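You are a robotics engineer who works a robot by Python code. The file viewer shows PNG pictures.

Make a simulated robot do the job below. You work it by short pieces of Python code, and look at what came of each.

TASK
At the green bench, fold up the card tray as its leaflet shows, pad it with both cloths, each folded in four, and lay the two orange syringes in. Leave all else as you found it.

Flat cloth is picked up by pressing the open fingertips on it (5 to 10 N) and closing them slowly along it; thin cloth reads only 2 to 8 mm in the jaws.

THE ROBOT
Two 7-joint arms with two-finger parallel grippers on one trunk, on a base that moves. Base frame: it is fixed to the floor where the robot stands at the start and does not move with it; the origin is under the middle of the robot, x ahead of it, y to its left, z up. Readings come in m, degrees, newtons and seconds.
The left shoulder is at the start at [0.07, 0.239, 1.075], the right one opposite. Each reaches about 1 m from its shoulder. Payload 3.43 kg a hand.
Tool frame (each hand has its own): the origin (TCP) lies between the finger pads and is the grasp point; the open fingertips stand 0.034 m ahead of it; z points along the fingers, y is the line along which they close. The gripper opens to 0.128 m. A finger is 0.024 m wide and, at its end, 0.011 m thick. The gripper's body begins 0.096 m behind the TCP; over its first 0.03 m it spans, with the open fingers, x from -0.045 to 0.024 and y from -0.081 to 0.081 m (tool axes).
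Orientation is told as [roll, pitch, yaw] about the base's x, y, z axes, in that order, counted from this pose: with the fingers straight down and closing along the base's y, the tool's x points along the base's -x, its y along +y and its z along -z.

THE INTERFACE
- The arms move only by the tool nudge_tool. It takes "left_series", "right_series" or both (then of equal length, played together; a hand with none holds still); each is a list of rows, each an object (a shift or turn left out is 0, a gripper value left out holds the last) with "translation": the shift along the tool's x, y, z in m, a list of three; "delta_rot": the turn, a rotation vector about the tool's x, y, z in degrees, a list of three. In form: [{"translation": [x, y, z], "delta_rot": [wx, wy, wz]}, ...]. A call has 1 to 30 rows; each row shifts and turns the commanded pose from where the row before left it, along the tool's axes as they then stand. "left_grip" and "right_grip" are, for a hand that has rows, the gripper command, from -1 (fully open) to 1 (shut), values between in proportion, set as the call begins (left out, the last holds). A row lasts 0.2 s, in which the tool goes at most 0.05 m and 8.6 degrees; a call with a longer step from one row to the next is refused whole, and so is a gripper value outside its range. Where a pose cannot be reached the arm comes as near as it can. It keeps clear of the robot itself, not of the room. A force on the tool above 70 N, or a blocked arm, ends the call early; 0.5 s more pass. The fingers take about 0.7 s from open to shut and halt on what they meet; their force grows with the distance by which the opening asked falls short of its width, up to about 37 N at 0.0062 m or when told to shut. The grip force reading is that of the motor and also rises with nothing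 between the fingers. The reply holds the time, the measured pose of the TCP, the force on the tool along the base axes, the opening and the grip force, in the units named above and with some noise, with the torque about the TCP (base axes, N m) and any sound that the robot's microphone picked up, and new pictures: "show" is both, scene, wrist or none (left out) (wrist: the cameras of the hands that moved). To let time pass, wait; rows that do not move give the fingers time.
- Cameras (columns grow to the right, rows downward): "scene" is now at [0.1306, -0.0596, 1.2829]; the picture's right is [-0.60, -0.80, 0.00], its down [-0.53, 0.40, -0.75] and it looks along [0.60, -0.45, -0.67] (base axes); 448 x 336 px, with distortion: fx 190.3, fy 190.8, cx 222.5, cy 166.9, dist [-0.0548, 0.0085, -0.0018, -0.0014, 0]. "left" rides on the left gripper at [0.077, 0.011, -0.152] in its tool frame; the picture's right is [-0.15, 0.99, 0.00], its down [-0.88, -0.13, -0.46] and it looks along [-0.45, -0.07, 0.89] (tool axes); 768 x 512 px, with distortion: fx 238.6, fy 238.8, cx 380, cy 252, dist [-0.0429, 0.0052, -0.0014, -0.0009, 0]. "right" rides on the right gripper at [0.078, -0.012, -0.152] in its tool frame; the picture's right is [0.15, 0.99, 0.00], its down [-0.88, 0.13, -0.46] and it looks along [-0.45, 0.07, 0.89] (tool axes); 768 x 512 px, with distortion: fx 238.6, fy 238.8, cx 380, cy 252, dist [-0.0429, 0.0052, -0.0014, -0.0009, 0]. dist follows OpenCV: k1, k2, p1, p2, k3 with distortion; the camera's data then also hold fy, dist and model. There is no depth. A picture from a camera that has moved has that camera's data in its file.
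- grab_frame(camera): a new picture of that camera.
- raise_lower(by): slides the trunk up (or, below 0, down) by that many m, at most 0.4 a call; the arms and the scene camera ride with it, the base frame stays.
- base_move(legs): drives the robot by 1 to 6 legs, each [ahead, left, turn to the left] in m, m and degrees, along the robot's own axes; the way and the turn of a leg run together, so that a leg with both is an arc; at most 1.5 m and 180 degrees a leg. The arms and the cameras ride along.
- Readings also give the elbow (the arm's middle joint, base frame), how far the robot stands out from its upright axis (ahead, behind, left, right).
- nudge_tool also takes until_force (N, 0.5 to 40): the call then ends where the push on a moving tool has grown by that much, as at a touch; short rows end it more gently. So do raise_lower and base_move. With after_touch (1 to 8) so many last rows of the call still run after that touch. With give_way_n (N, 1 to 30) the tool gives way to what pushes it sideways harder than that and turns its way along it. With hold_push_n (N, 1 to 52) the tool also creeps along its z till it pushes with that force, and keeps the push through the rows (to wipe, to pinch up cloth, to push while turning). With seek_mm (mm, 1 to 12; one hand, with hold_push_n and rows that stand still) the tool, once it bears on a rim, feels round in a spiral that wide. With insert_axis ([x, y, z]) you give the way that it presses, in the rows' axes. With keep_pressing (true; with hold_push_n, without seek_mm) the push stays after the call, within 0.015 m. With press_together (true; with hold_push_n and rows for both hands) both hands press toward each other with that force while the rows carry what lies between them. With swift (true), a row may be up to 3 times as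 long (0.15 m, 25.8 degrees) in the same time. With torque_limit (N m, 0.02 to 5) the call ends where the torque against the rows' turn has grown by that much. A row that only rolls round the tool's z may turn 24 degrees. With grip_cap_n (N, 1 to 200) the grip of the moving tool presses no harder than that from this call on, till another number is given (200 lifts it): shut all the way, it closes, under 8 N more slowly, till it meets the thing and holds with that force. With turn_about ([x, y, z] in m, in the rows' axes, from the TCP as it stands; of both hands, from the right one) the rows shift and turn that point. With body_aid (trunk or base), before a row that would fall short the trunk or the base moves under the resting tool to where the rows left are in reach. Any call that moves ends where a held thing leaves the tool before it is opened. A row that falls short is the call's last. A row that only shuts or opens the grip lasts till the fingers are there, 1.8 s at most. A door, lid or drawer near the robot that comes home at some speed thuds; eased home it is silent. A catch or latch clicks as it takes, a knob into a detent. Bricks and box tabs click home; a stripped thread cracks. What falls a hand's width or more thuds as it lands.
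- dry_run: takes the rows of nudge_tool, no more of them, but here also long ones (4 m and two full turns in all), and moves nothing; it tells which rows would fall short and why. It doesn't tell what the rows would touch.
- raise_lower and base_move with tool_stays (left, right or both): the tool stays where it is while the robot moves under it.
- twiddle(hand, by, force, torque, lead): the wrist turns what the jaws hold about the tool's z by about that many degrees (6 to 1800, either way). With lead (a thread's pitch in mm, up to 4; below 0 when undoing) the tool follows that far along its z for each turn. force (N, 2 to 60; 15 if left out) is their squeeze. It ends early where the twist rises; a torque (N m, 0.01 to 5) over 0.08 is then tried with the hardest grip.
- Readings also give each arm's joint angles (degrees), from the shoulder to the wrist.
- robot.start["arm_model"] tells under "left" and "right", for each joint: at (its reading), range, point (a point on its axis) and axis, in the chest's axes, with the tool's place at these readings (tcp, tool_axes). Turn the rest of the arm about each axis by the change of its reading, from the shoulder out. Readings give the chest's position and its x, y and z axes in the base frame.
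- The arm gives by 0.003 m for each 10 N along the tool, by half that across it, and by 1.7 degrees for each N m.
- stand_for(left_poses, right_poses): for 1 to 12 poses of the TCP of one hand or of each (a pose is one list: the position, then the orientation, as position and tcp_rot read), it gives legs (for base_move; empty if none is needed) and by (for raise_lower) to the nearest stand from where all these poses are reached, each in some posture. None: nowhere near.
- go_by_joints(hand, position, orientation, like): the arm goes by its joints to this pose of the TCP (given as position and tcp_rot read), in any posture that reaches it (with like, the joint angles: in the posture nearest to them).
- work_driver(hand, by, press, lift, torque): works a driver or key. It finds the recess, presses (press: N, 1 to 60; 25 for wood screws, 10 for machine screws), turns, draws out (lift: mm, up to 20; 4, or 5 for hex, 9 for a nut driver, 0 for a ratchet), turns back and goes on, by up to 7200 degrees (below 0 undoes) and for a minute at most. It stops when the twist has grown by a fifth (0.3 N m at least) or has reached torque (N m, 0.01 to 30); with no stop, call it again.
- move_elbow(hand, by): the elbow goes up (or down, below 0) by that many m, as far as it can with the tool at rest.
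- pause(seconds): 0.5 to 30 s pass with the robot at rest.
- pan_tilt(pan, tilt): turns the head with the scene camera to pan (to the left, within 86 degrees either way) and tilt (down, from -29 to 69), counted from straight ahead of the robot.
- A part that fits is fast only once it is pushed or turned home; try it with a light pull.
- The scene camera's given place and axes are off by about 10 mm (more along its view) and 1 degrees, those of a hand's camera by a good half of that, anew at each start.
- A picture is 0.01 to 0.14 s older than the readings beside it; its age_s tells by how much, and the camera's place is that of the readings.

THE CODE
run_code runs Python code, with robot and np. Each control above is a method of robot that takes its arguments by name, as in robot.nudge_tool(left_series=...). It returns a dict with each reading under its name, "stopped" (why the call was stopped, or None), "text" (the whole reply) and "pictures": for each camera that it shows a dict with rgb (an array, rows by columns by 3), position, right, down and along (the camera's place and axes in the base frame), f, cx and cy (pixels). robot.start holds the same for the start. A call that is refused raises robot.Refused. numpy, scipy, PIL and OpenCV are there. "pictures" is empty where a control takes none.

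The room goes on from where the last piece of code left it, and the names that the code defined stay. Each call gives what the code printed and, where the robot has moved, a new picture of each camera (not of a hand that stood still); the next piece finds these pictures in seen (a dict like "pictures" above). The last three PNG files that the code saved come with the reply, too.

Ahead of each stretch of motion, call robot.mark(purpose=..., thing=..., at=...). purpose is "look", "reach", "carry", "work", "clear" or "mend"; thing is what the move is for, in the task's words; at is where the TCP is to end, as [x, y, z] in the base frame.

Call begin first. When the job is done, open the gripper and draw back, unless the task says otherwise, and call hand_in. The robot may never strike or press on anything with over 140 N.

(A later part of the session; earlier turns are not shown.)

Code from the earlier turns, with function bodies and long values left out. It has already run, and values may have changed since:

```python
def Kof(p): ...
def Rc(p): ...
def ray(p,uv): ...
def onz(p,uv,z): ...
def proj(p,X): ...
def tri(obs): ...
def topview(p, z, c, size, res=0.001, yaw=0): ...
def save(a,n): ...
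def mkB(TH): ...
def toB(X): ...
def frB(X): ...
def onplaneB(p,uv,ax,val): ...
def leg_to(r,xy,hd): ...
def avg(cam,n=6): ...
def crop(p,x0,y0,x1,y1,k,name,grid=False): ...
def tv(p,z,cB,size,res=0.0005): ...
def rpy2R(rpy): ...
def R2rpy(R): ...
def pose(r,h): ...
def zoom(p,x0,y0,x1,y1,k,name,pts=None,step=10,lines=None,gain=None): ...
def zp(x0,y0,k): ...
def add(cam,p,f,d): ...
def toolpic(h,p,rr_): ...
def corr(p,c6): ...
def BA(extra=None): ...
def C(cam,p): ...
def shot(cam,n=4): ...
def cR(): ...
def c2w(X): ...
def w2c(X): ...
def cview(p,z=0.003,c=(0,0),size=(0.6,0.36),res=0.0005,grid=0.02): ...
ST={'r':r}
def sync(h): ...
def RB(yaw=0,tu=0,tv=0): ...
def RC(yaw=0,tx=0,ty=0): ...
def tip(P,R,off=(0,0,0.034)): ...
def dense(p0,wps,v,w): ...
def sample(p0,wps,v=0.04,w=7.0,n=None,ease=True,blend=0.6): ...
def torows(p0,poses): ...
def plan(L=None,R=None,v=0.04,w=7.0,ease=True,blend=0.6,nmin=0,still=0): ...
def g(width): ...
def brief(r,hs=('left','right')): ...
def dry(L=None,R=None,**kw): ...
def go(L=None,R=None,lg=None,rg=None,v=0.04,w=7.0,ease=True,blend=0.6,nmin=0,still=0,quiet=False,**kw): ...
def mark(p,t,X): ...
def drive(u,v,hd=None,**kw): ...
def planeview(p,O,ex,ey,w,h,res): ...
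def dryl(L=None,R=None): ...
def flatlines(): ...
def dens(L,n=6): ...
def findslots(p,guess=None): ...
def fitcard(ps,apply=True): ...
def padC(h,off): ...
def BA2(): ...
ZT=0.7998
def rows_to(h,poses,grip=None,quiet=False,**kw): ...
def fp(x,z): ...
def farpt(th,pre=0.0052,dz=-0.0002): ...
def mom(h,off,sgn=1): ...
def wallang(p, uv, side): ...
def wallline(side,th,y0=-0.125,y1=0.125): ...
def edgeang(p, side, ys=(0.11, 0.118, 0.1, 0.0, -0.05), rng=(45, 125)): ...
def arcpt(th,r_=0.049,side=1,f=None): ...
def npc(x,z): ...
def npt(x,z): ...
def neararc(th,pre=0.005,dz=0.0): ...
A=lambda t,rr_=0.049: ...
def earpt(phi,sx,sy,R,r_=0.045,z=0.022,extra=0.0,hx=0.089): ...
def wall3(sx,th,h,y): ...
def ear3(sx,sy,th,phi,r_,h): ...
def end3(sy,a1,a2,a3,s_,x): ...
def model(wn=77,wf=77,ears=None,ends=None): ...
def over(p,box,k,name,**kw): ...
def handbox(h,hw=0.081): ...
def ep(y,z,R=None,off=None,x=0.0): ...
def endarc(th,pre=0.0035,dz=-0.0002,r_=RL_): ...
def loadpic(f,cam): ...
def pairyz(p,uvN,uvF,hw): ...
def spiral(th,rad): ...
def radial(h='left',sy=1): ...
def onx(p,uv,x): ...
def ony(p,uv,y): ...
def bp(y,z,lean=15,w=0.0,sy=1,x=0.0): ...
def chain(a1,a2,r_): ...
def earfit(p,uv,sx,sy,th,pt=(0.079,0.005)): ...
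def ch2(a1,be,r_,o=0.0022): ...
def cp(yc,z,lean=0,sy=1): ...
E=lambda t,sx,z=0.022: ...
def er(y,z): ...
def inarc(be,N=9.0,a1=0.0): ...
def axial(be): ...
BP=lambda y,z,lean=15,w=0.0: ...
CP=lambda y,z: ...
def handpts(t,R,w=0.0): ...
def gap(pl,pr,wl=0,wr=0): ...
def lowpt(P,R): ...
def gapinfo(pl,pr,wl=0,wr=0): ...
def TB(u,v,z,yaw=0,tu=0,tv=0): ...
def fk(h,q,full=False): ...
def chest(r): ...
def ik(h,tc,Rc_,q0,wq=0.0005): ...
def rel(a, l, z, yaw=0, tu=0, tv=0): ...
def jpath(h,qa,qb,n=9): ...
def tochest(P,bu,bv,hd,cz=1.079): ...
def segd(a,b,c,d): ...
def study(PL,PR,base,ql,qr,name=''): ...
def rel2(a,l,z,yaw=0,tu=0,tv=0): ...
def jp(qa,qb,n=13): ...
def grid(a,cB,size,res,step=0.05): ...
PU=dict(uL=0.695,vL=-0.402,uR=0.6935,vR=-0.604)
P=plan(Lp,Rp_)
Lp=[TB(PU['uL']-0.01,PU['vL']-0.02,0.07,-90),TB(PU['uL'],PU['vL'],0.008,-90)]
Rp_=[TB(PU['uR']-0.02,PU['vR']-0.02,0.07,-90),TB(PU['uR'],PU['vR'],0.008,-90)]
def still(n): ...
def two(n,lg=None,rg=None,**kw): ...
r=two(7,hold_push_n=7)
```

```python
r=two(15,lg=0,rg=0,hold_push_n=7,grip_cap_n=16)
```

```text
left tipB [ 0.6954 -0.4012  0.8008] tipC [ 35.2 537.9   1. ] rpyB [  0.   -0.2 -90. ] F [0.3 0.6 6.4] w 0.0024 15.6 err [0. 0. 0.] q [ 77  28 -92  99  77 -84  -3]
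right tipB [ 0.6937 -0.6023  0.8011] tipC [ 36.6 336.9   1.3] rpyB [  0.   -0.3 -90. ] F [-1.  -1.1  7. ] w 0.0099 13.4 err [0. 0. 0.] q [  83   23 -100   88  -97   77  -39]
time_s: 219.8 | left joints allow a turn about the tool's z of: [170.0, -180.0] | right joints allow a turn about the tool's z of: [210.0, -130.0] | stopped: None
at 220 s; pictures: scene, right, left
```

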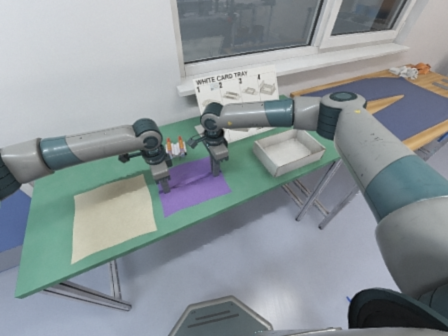

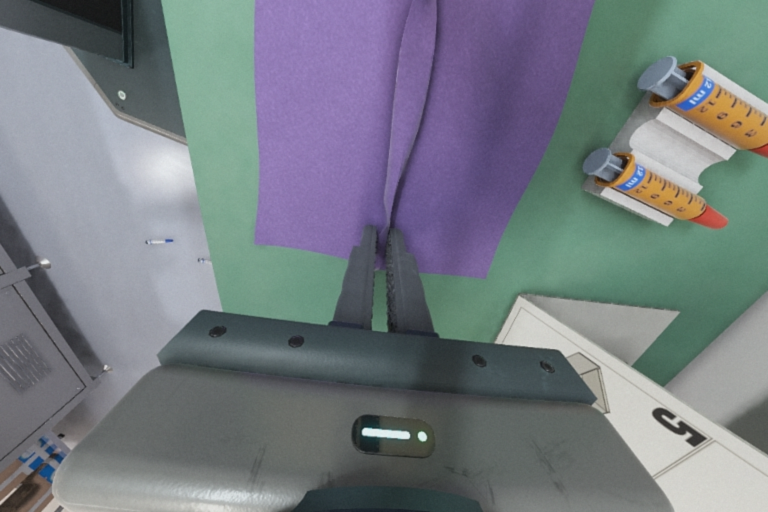

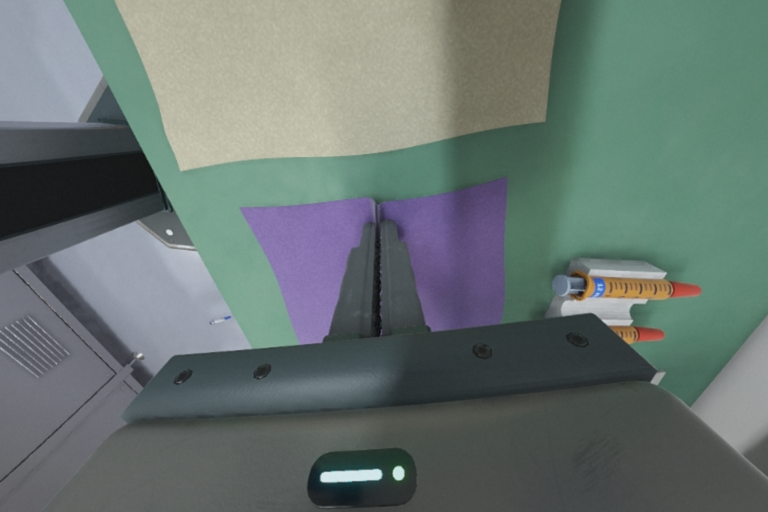

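```python
pr=shot('right',4); pl=shot('left',4)
zoom(pr,320,170,450,300,7,'a.png'); zoom(pl,320,170,450,300,7,'b.png')
```

```text
at 220 s; pictures: a.png, b.png
```

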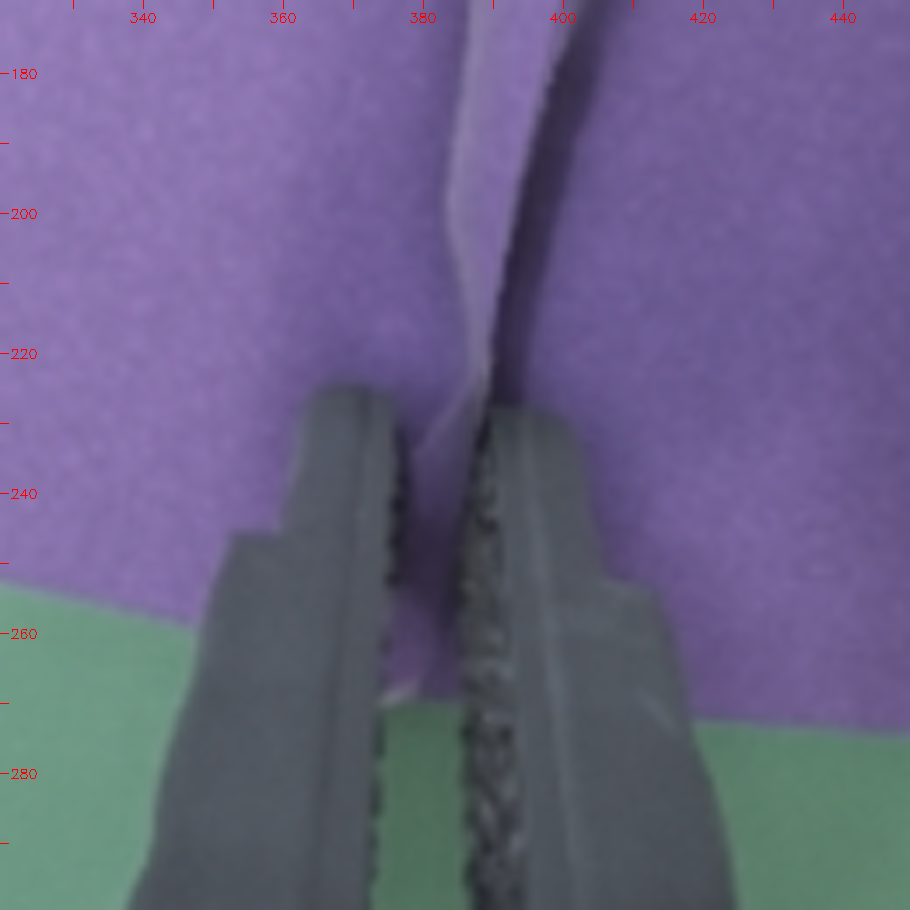

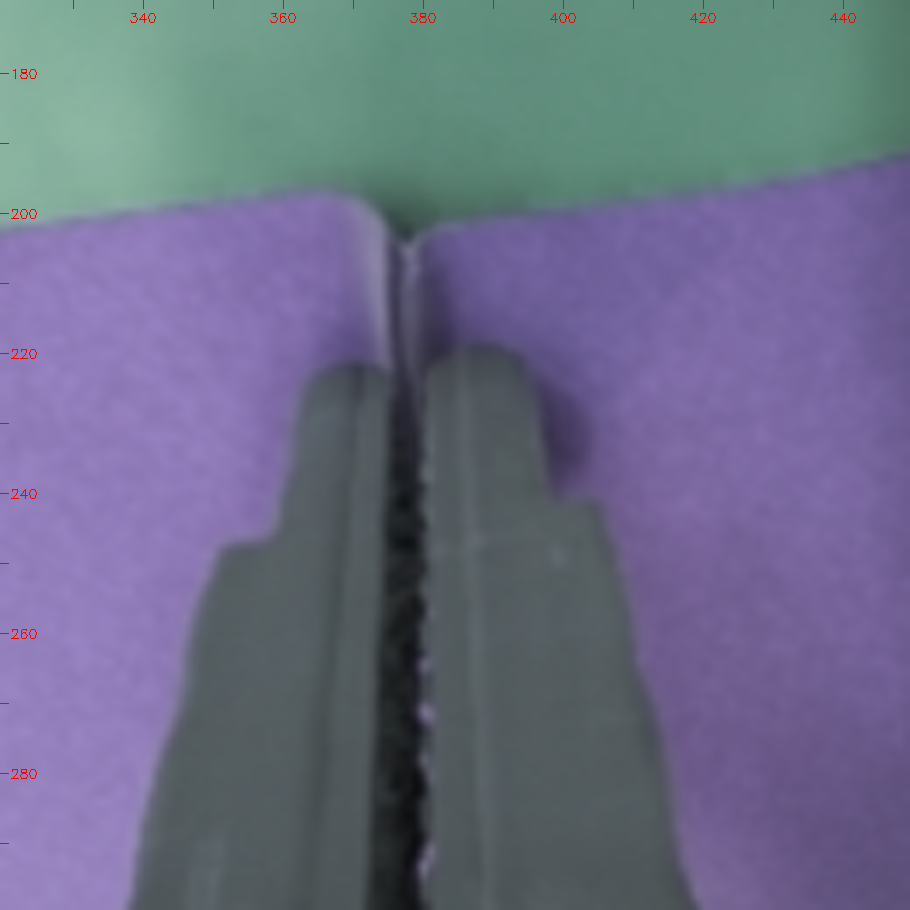

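```python
vL,vR=-0.4012,-0.6023
mark('work','purple cloth',TB(0.74,vL,0.16,-90))
r=go([TB(0.6954,vL,0.012,-90)+(0.004,),TB(0.70,vL,0.08,-90),TB(0.74,vL,0.16,-90)],[TB(0.6937,vR,0.012,-90)+(0.004,),TB(0.70,vR,0.08,-90),TB(0.74,vR,0.16,-90)],lg=0,rg=0,v=0.018,grip_cap_n=26)
```

```text
left tipB [ 0.7392 -0.4003  0.956 ] tipC [ 79.  539.6 156.2] rpyB [  0.1   0.1 -90. ] F [-0.1 -0.9 -0.4] w 0.0024 21.6 err [-0.9  0.9 -3.8] q [ 89  28 -86  95  89 -94  -8]
right tipB [ 0.7403 -0.6026  0.9567] tipC [ 83.2 337.3 156.9] rpyB [  0.1   0.3 -89.9] F [-0.6  0.4 -0.3] w 0.0021 22.3 err [ 0.2 -0.5 -3.1] q [ 94  20 -93  81 -86  89 -45]
time_s: 223.0 | left joints allow a turn about the tool's z of: [160.0, -180.0] | right joints allow a turn about the tool's z of: [220.0, -120.0] | stopped: None
at 223 s; pictures: scene, right, left
```

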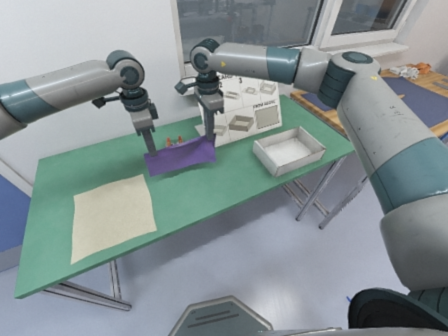

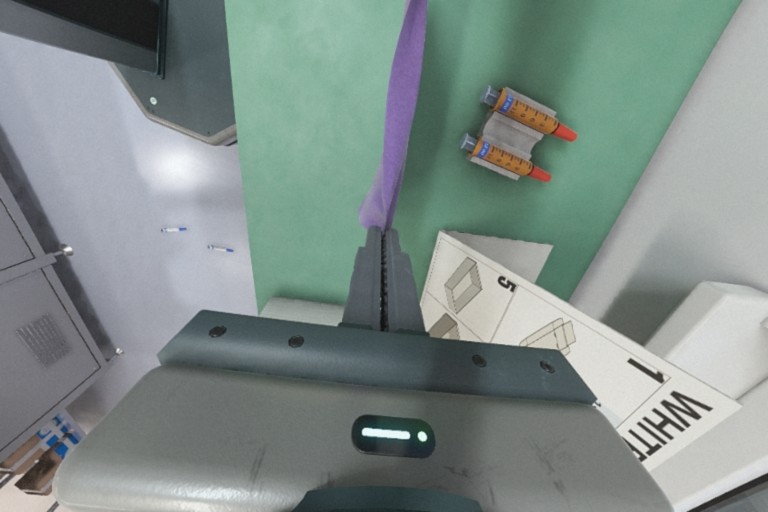

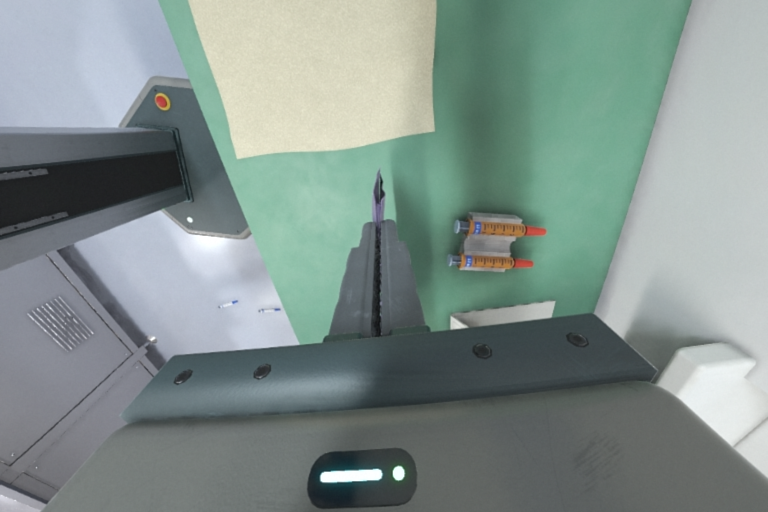

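```python
SYL2=shot('left',4); SYR2=shot('right',4); ps=shot('scene',8)
def pB(u,v,z): return frB([u,v,ZT+z])
zoom(ps,125,115,235,195,10,'a.png',lines=None,pts=[pB(0.74,-0.372,0.156),pB(0.74,-0.634,0.156),pB(0.74,-0.372,0.05),pB(0.74,-0.634,0.05)])
zoom(SYR2,320,0,480,260,4,'b.png'); zoom(SYL2,330,150,430,250,8,'c.png')
```

```text
at 224 s; pictures: a.png, b.png, c.png
```

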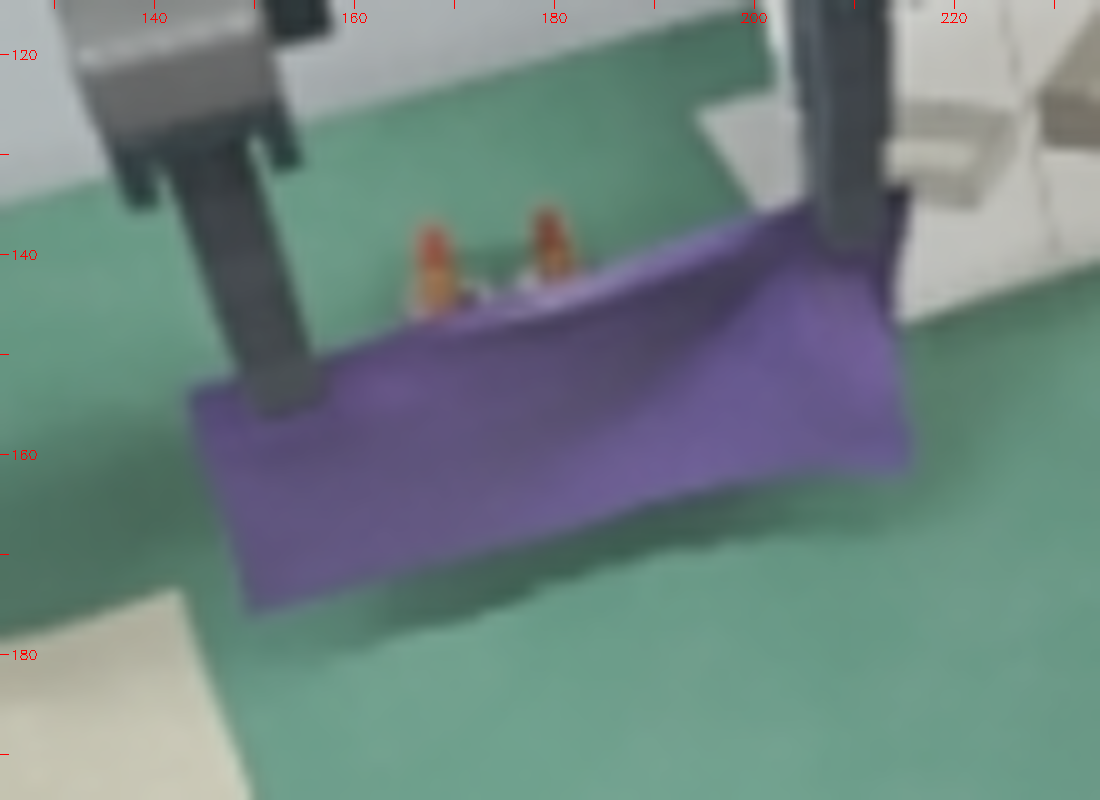

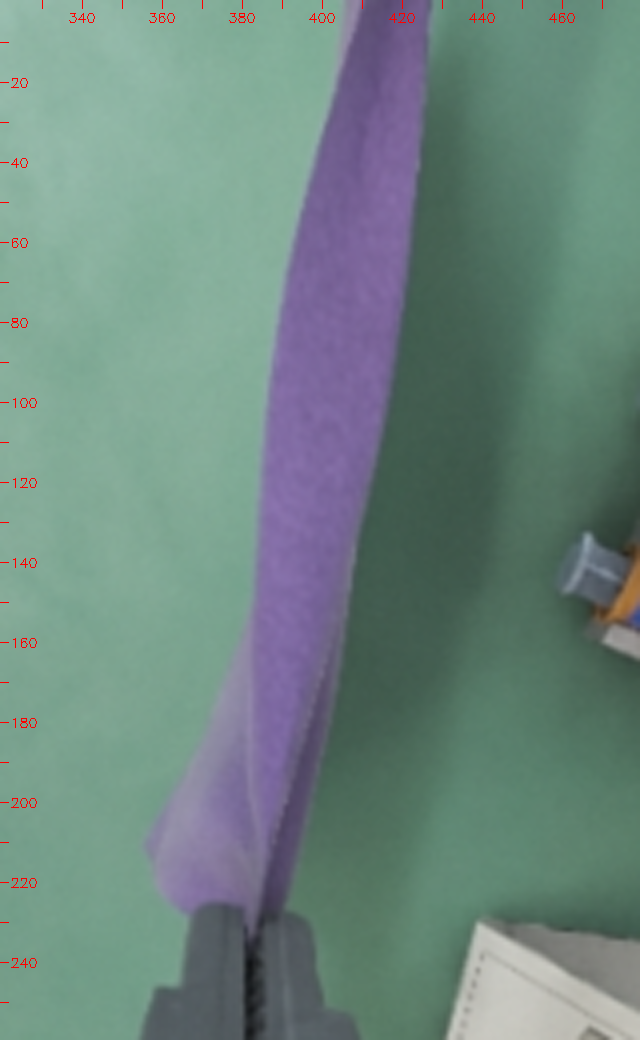

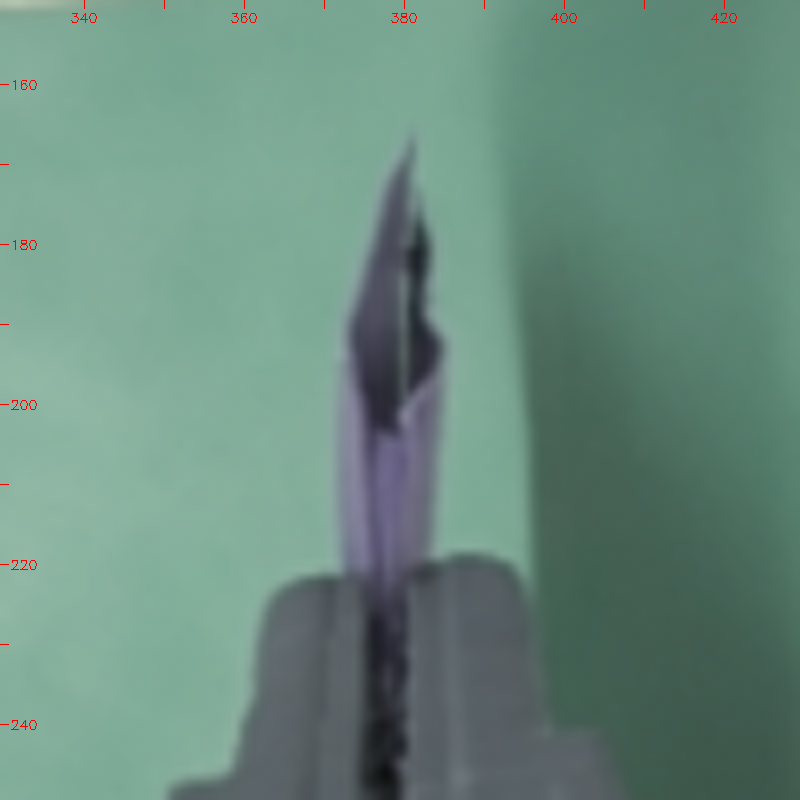

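```python
def lay1(v,sp): return [TB(0.725,v+sp*0.6,0.112,-90,-8),TB(0.668,v+sp,0.068,-90,-22),TB(0.628,v+sp,0.034,-90,-32),TB(0.603,v+sp,0.016,-90,-36)]
mark('work','purple cloth',lay1(vL,0.002)[-1])
dry(lay1(vL,0.002),lay1(vR,-0.002),v=0.018)
r=go(lay1(vL,0.002),lay1(vR,-0.002),v=0.018,w=5)
ps=shot('scene',8)
a=tv(ps,ZT+0.003,(0.68,-0.5),(0.4,0.3),0.0004); save(grid(a,(0.68,-0.5),0.5,0.0004),'b.png')
```

```text
14 rows: every row is in reach
left tipB [ 0.6023 -0.399   0.8119] tipC [-57.9 538.7  12.1] rpyB [ 36.1   0.  -90. ] F [-0.3 -3.7  0.4] w 0.0024 22.1 err [-0.7  0.2 -3.9] q [  77   18 -111  132   37 -106   42]
right tipB [ 0.6018 -0.6034  0.8121] tipC [-55.2 334.3  12.3] rpyB [ 36.    0.6 -89.9] F [-1.2  1.3 -0.1] w 0.0021 22.5 err [-1.2  0.5 -3.7] q [  73   40 -105  133 -154   77   -1]
time_s: 227.2 | left joints allow a turn about the tool's z of: [250.0, -140.0] | right joints allow a turn about the tool's z of: [230.0, -210.0] | stopped: None
at 227 s; pictures: scene, right, left, b.png
```

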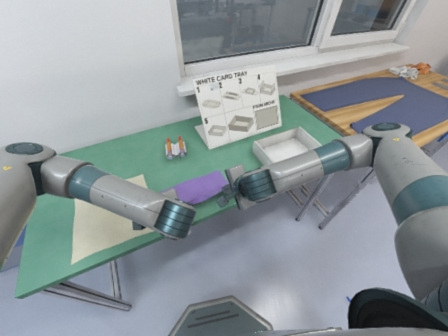

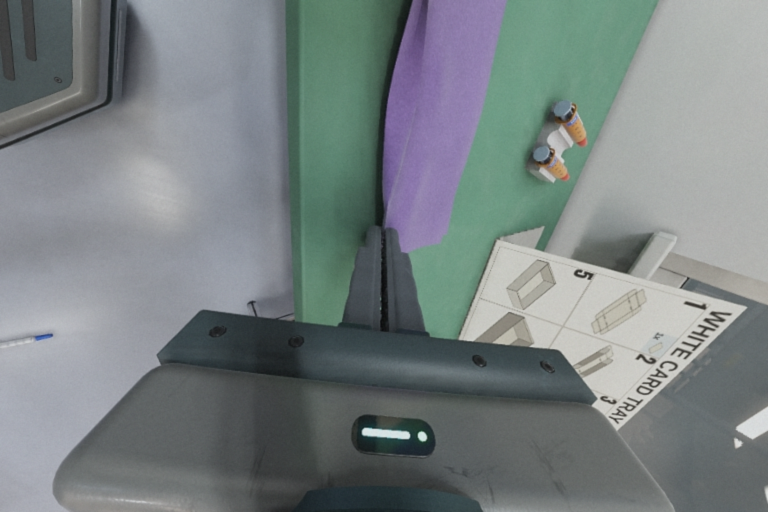

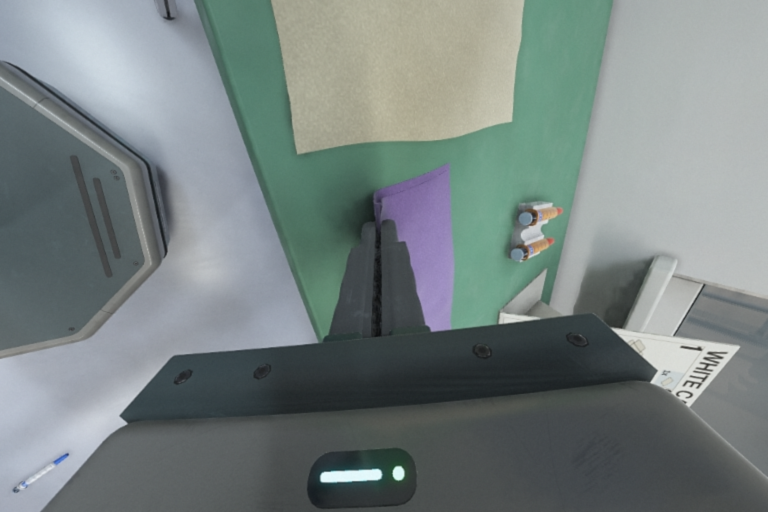

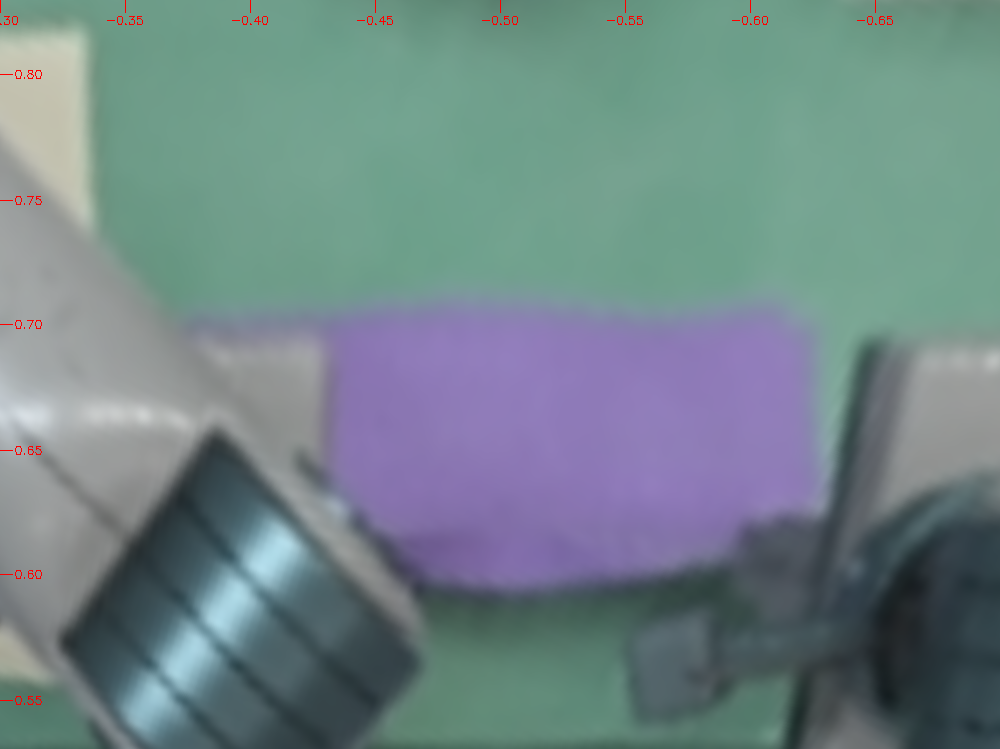

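```python
Lw=[TB(0.602,-0.399,0.019,-90,-36)+(0.0015,),TB(0.580,-0.399,0.048,-92,-34)+(0.02,),TB(0.64,-0.405,0.08,-135,-8)]
Rw=[TB(0.602,-0.604,0.019,-90,-36)+(0.0015,),TB(0.580,-0.604,0.048,-88,-34)+(0.02,),TB(0.58,-0.60,0.08,-45,-12)]
mark('clear','purple cloth',Lw[-1])
dry(Lw,Rw,v=0.03)
r=go(Lw,Rw,lg=0.023,rg=0.023,v=0.03)
ps=shot('scene',8)
a=tv(ps,ZT+0.003,(0.66,-0.5),(0.4,0.3),0.0004); save(grid(a,(0.66,-0.5),0.5,0.0004),'b.png')
```

```text
13 rows: every row is in reach
left tipB [ 0.64   -0.4048  0.8757] tipC [-20.1 533.5  75.9] rpyB [   5.7    5.5 -134.5] F [-1.1  0.5  0.6] w 0.0234 0.1 err [ 0.1  0.2 -4.1] q [  97   26 -109  117   80  -75  -27]
right tipB [ 0.5804 -0.6005  0.8756] tipC [-76.7 336.9  75.8] rpyB [  8.5  -8.3 -45.7] F [-0.6 -0.9 -0.3] w 0.0231 0.0 err [ 0.5 -0.6 -4.2] q [  96   35 -109  125 -107   72  -56]
time_s: 230.6 | left joints allow a turn about the tool's z of: [140.0, -200.0] | right joints allow a turn about the tool's z of: [250.0, -120.0] | stopped: None
at 231 s; pictures: scene, right, left, b.png
```

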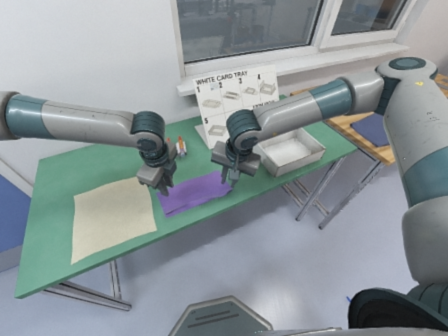

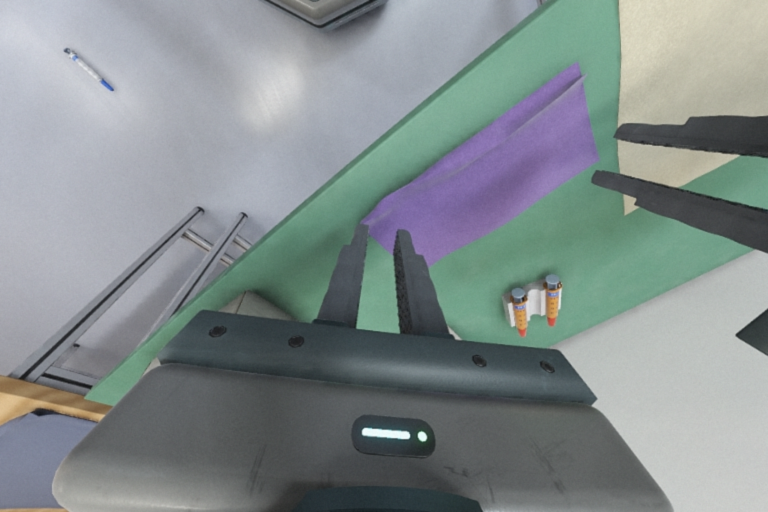

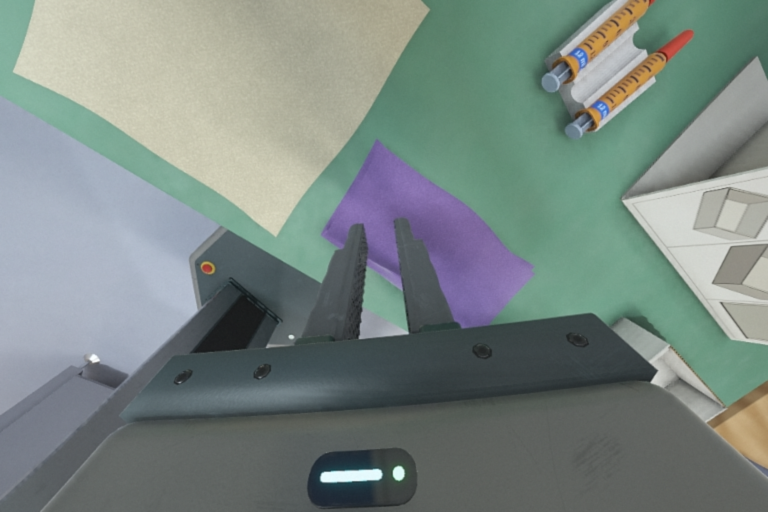

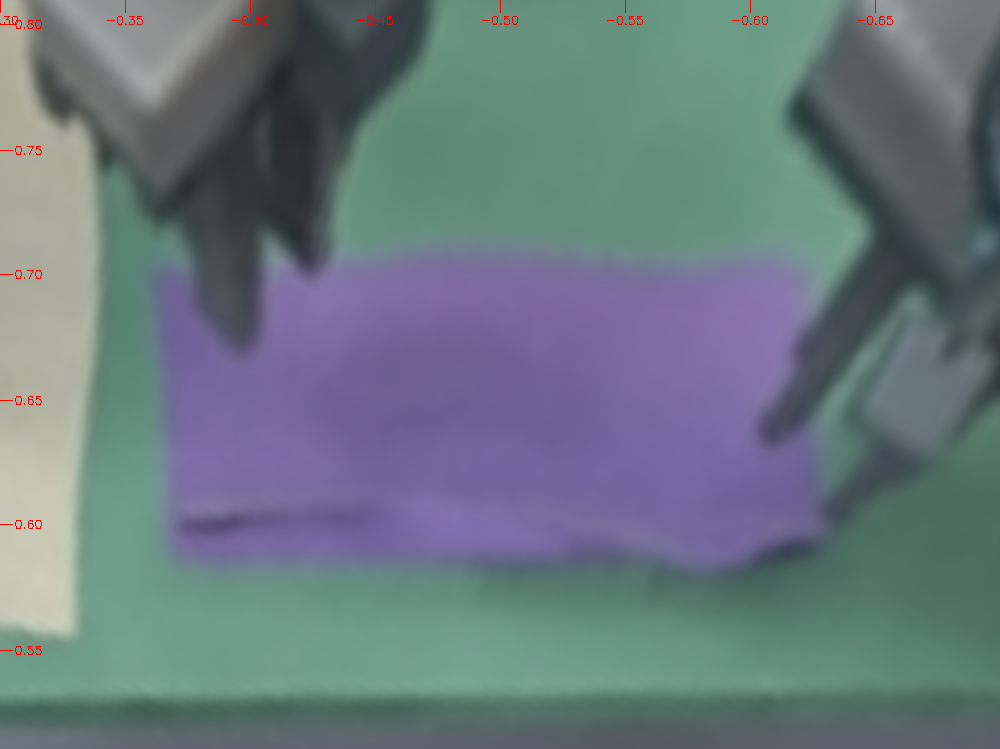

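```python
pr=shot('right',4); pl=shot('left',4); SYL3=pl; SYR3=pr
a=tv(pr,ZT+0.003,(0.65,-0.5),(0.34,0.2),0.0003); save(grid(a,(0.65,-0.5),0.5,0.0003,0.02),'a.png')
a=tv(pl,ZT+0.003,(0.65,-0.5),(0.34,0.2),0.0003); save(grid(a,(0.65,-0.5),0.5,0.0003,0.02),'b.png')
zoom(pr,350,50,620,280,4,'c.png')
```

```text
at 231 s; pictures: a.png, b.png, c.png
```

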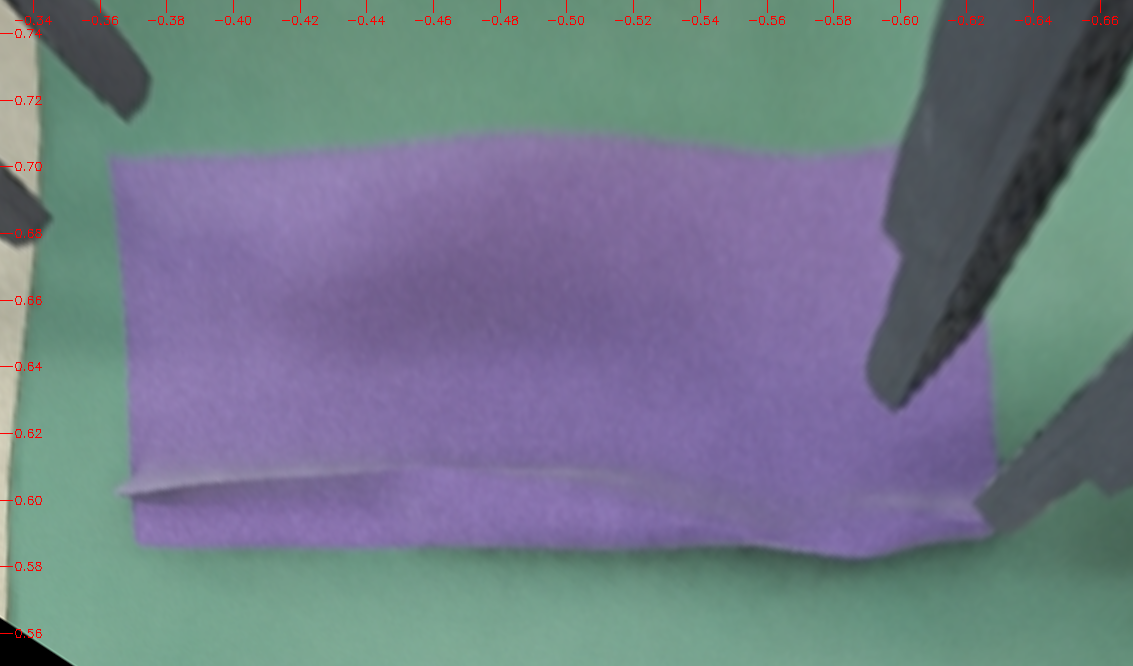

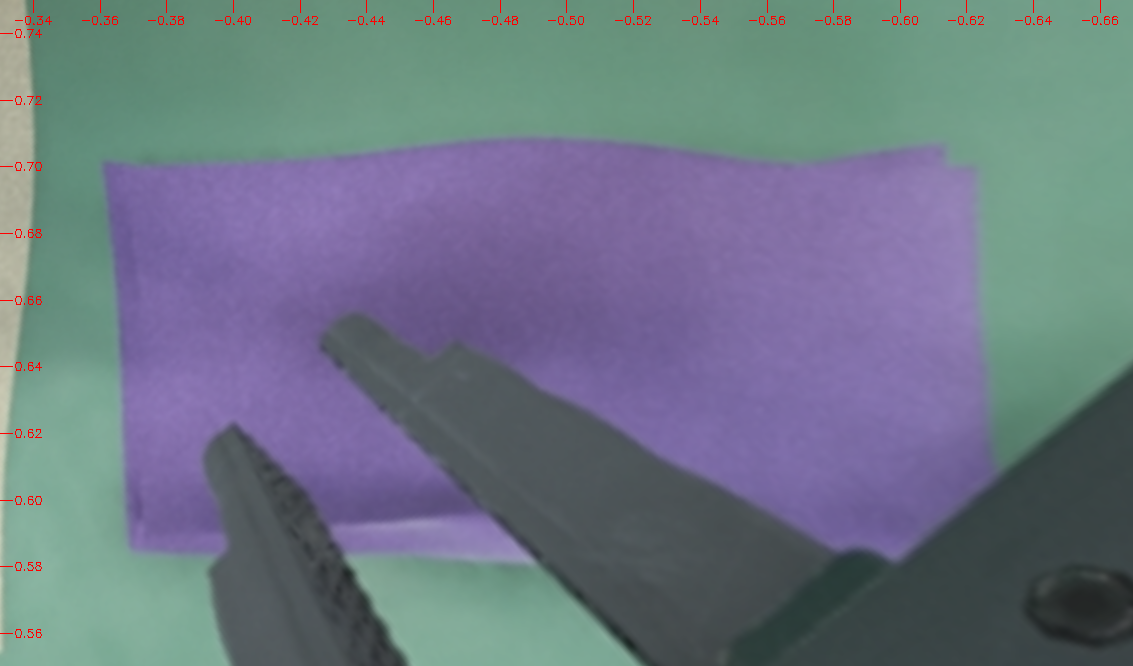

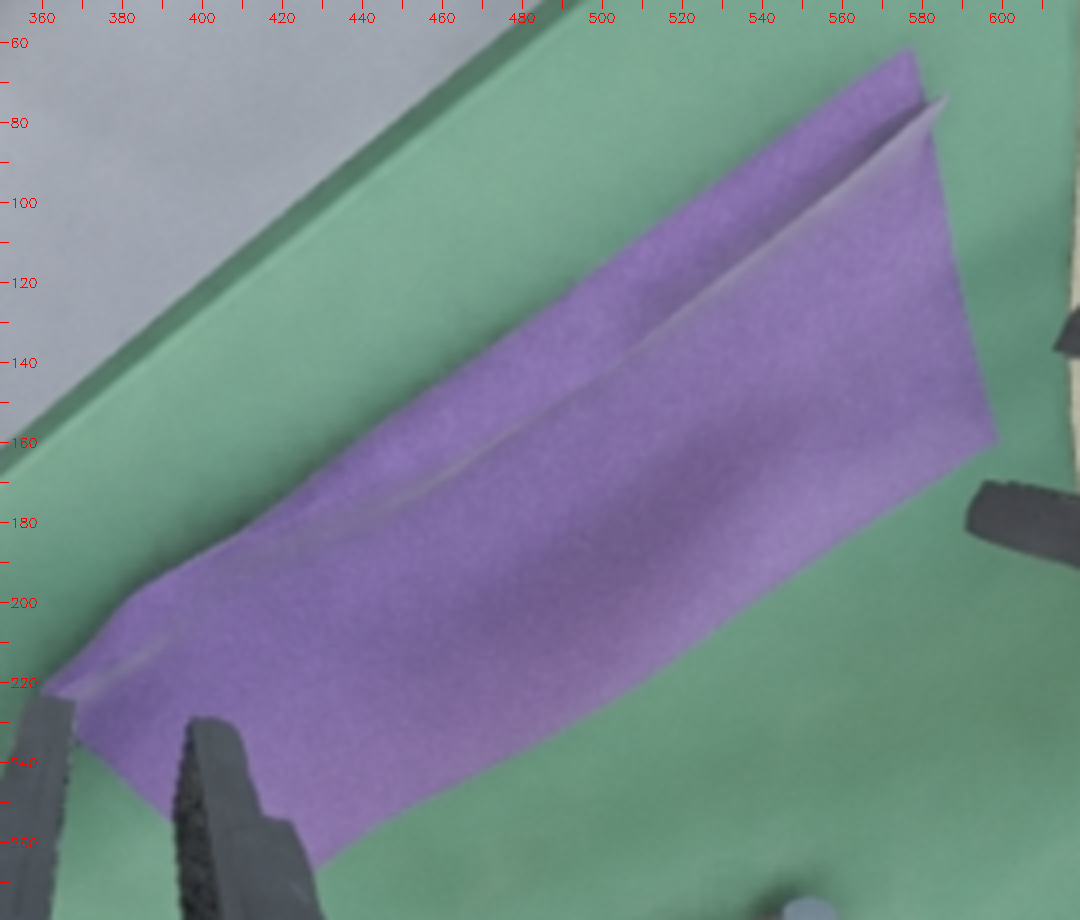

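```python
LN=7.0
def far(u,v,z,tv_=0): return TB(u,v,z,-180,LN,tv_)
def near(u,v,z,tv_=0): return TB(u,v,z,0,-LN,tv_)
uF,uN,vF,vN=0.681,0.602,-0.495,-0.497
Lp=[TB(0.69,-0.45,0.06,-170,6),far(uF,vF,0.032),far(uF,vF,0.011)]
Rp_=[TB(0.59,-0.545,0.06,-10,-8),near(uN,vN,0.034),near(uN,vN,0.011)]
dry(Lp,Rp_,v=0.025)
P=plan(Lp,Rp_,v=0.025); print([float(round(gap(a,b,0.045,0.045),3)) for a,b in zip(P['left'],P['right'])])
r=ST['r']; base=(0.1017,-0.3496,-15.1,r['chest position'][2])
ql,qr=np.array(r['left_joint angles']),np.array(r['right_joint angles'])
ql,qr=study(Lp[-1],Rp_[-1],base,ql,qr,'pinch2')
ql,qr=study(far(uF,vF,0.21),near(uN,vN,0.21),base,ql,qr,'top2')
```

```text
10 rows: every row is in reach
[0.076, 0.069, 0.058, 0.047, 0.046, 0.047, 0.035, 0.024, 0.021, 0.021]
pinch2   L [  85   14 -103   84   93  -76  -96] 0.0 R [  91   17 -113  112 -105   67  -96] 0.0 d [0.143 0.144 0.143] gap 0.021 elb z 0.36 0.41
top2     L [100  16 -94  87 106 -90 -94] 0.0 R [ 108   20 -100  114  -83   78 -102] 0.0 d [0.142 0.144 0.143] gap 0.021 elb z 0.48 0.53
at 231 s; pictures: scene
```

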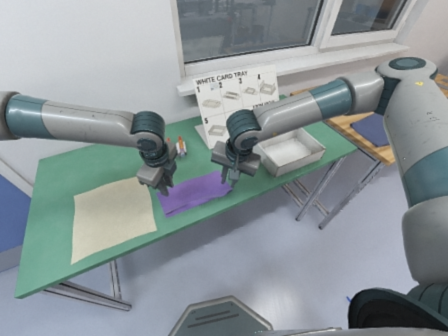

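```python
mark('reach','purple cloth',far(uF,vF,0.003))
r=go(Lp,Rp_,lg=0.046,rg=0.046,v=0.022)
if not r['stopped'] and max(np.linalg.norm(r[h+'_ft_force']) for h in('left','right'))<4:
    r=two(8,hold_push_n=8)
```

```text
left tipB [ 0.681  -0.4944  0.8067] tipC [ 22.3 444.6   6.9] rpyB [  0.   -6.7 179.9] F [-0.3  1.7 -0.2] w 0.0465 0.0 err [-0.2  0.6 -4. ] q [  87   14 -106   85   95  -74  -95]
right tipB [ 0.602  -0.4972  0.8075] tipC [-56.7 440.5   7.7] rpyB [ 0.2 -6.9 -0.2] F [-0.2 -1.2  0.6] w 0.0462 0.0 err [ 0.1 -0.3 -3.2] q [  92   17 -114  112 -105   66  -95]
time_s: 233.4 | left joints allow a turn about the tool's z of: [70.0, -170.0] | right joints allow a turn about the tool's z of: [170.0, -80.0] | stopped: None
left tipB [ 0.6806 -0.4941  0.8026] tipC [ 21.8 444.8   2.8] rpyB [  0.   -6.5 180. ] F [-0.2  2.3  8.1] w 0.0465 0.0 err [0. 0. 0.] q [  86   14 -106   85   94  -73  -95]
right tipB [ 0.6027 -0.4976  0.8029] tipC [-56.  440.2   3.1] rpyB [ 0.  -7.  -0.1] F [-0.6 -2.   7.7] w 0.0462 0.1 err [0. 0. 0.] q [  92   17 -114  112 -106   66  -96]
time_s: 235.2 | left joints allow a turn about the tool's z of: [70.0, -170.0] | right joints allow a turn about the tool's z of: [160.0, -80.0] | stopped: None
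at 235 s; pictures: scene, right, left
```

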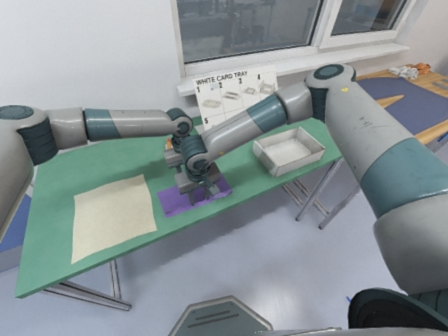

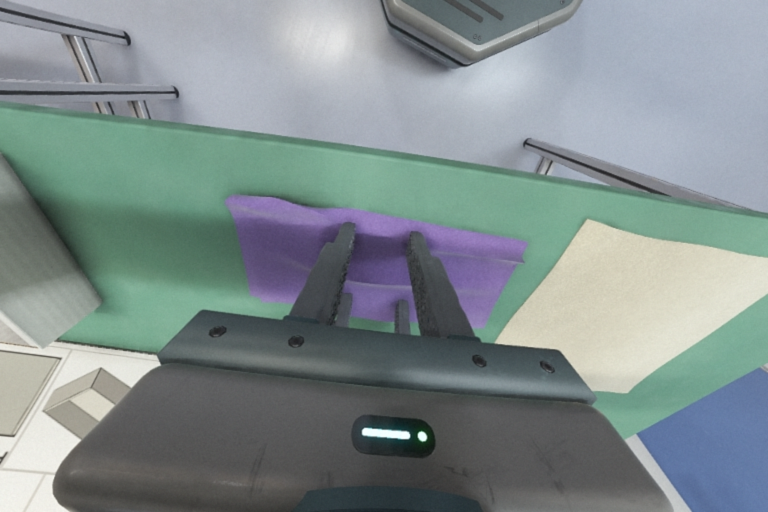

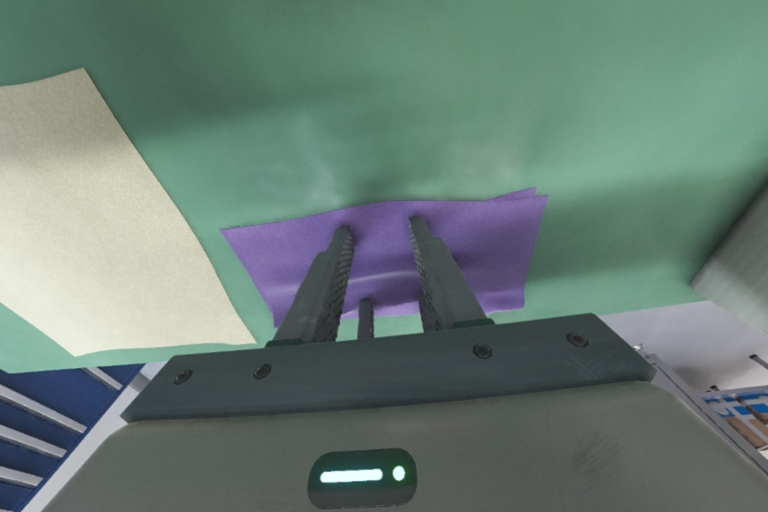

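```python
r=two(12,lg=0,rg=0,hold_push_n=8,grip_cap_n=26)
pr=shot('right',4); pl=shot('left',4)
zoom(pl,220,160,560,340,3,'a.png'); zoom(pr,220,170,560,350,3,'b.png')
```

```text
left tipB [ 0.6802 -0.4948  0.8026] tipC [ 21.5 444.2   2.8] rpyB [  0.1  -6.6 179.8] F [-1.2 -0.4  9.1] w 0.0099 22.9 err [0. 0. 0.] q [  86   14 -106   85   94  -74  -96]
right tipB [ 0.6033 -0.4973  0.8051] tipC [-55.4 440.5   5.3] rpyB [ 0.3 -7.2 -0.1] F [ 0.5 -1.2  8.1] w 0.0045 23.3 err [0. 0. 0.] q [  92   17 -114  112 -106   66  -96]
time_s: 239.4 | left joints allow a turn about the tool's z of: [70.0, -170.0] | right joints allow a turn about the tool's z of: [160.0, -80.0] | stopped: None
at 239 s; pictures: scene, right, left, a.png, b.png
```

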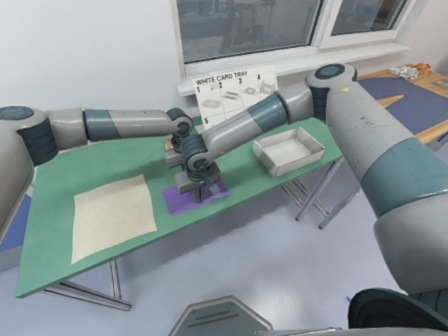

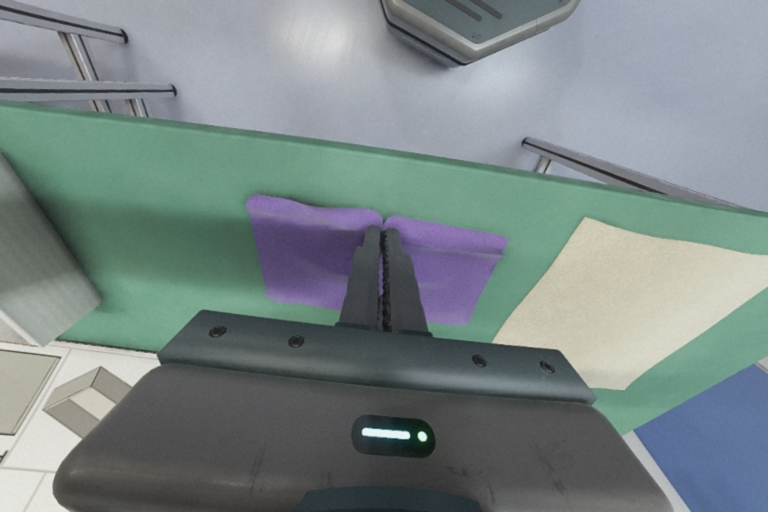

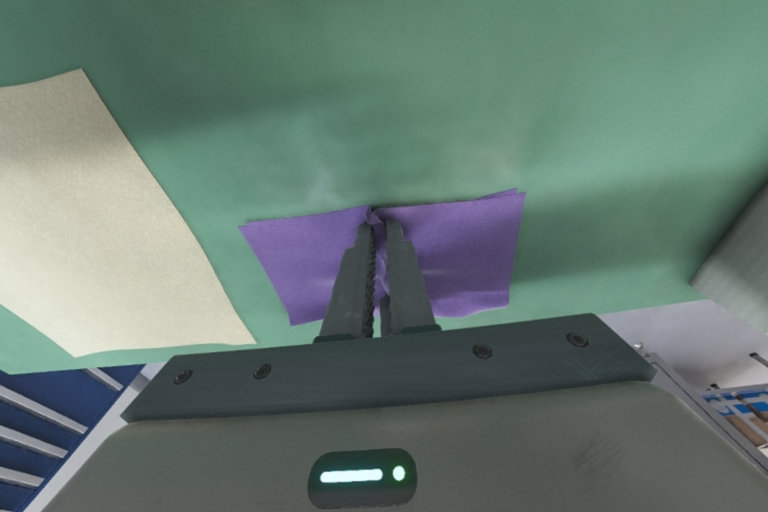

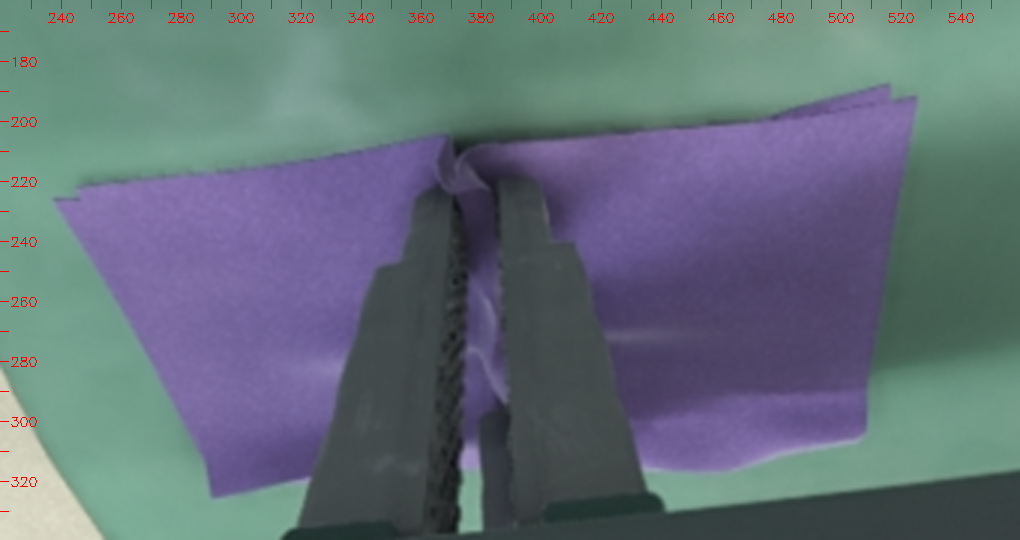

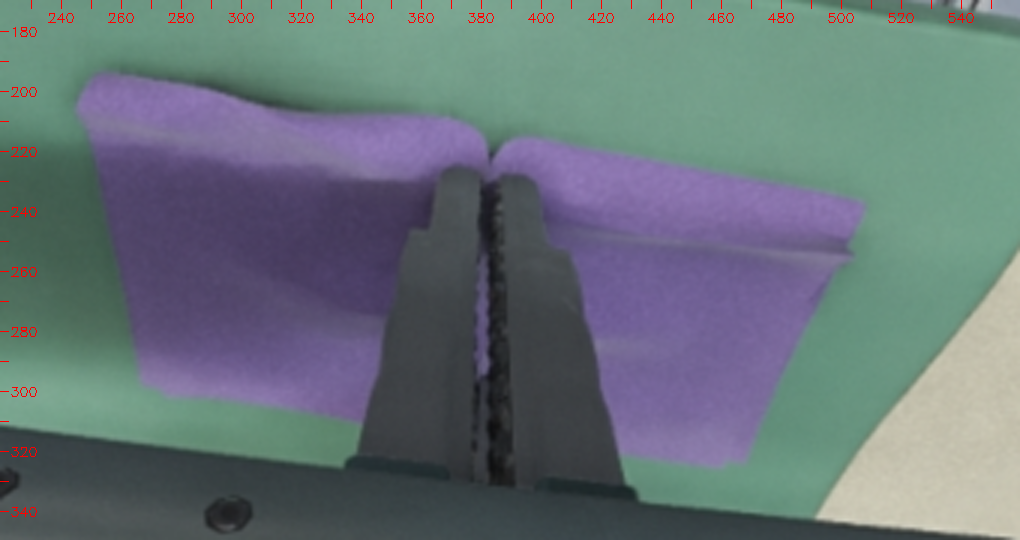

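```python
uF,uN,vF,vN=0.6802,0.6033,-0.4948,-0.4973
mark('work','purple cloth',far(0.692,vF,0.205))
r=go([far(uF,vF,0.014)+(0.004,),far(uF+0.002,vF,0.10),far(0.693,vF,0.205)],[near(uN,vN,0.015)+(0.004,),near(uN+0.001,vN,0.10),near(0.614,vN,0.205)],lg=0,rg=0,v=0.02,grip_cap_n=30)
ps=shot('scene',8); pr=shot('right',4); pl=shot('left',4)
zoom(pl,280,130,480,330,4,'a.png'); zoom(pr,280,130,480,330,4,'b.png'); zoom(ps,145,115,255,215,8,'c.png')
```

```text
left tipB [ 0.6936 -0.4943  1.0008] tipC [ 34.9 444.8 201. ] rpyB [  -0.3   -7.5 -179.8] F [ 0.6  1.  -0.5] w 0.0087 36.5 err [ 0.9  0.3 -4. ] q [100  15 -96  84 107 -88 -97]
right tipB [ 0.614  -0.4969  1.0013] tipC [-44.7 441.  201.5] rpyB [-0.1 -6.8  0. ] F [-0.2 -0.8 -0.5] w 0.0021 37.4 err [ 0.2  0.5 -3.4] q [ 108   19 -102  113  -83   77 -103]
time_s: 242.7 | left joints allow a turn about the tool's z of: [70.0, -170.0] | right joints allow a turn about the tool's z of: [170.0, -60.0] | stopped: None
at 243 s; pictures: scene, right, left, a.png, b.png, c.png
```

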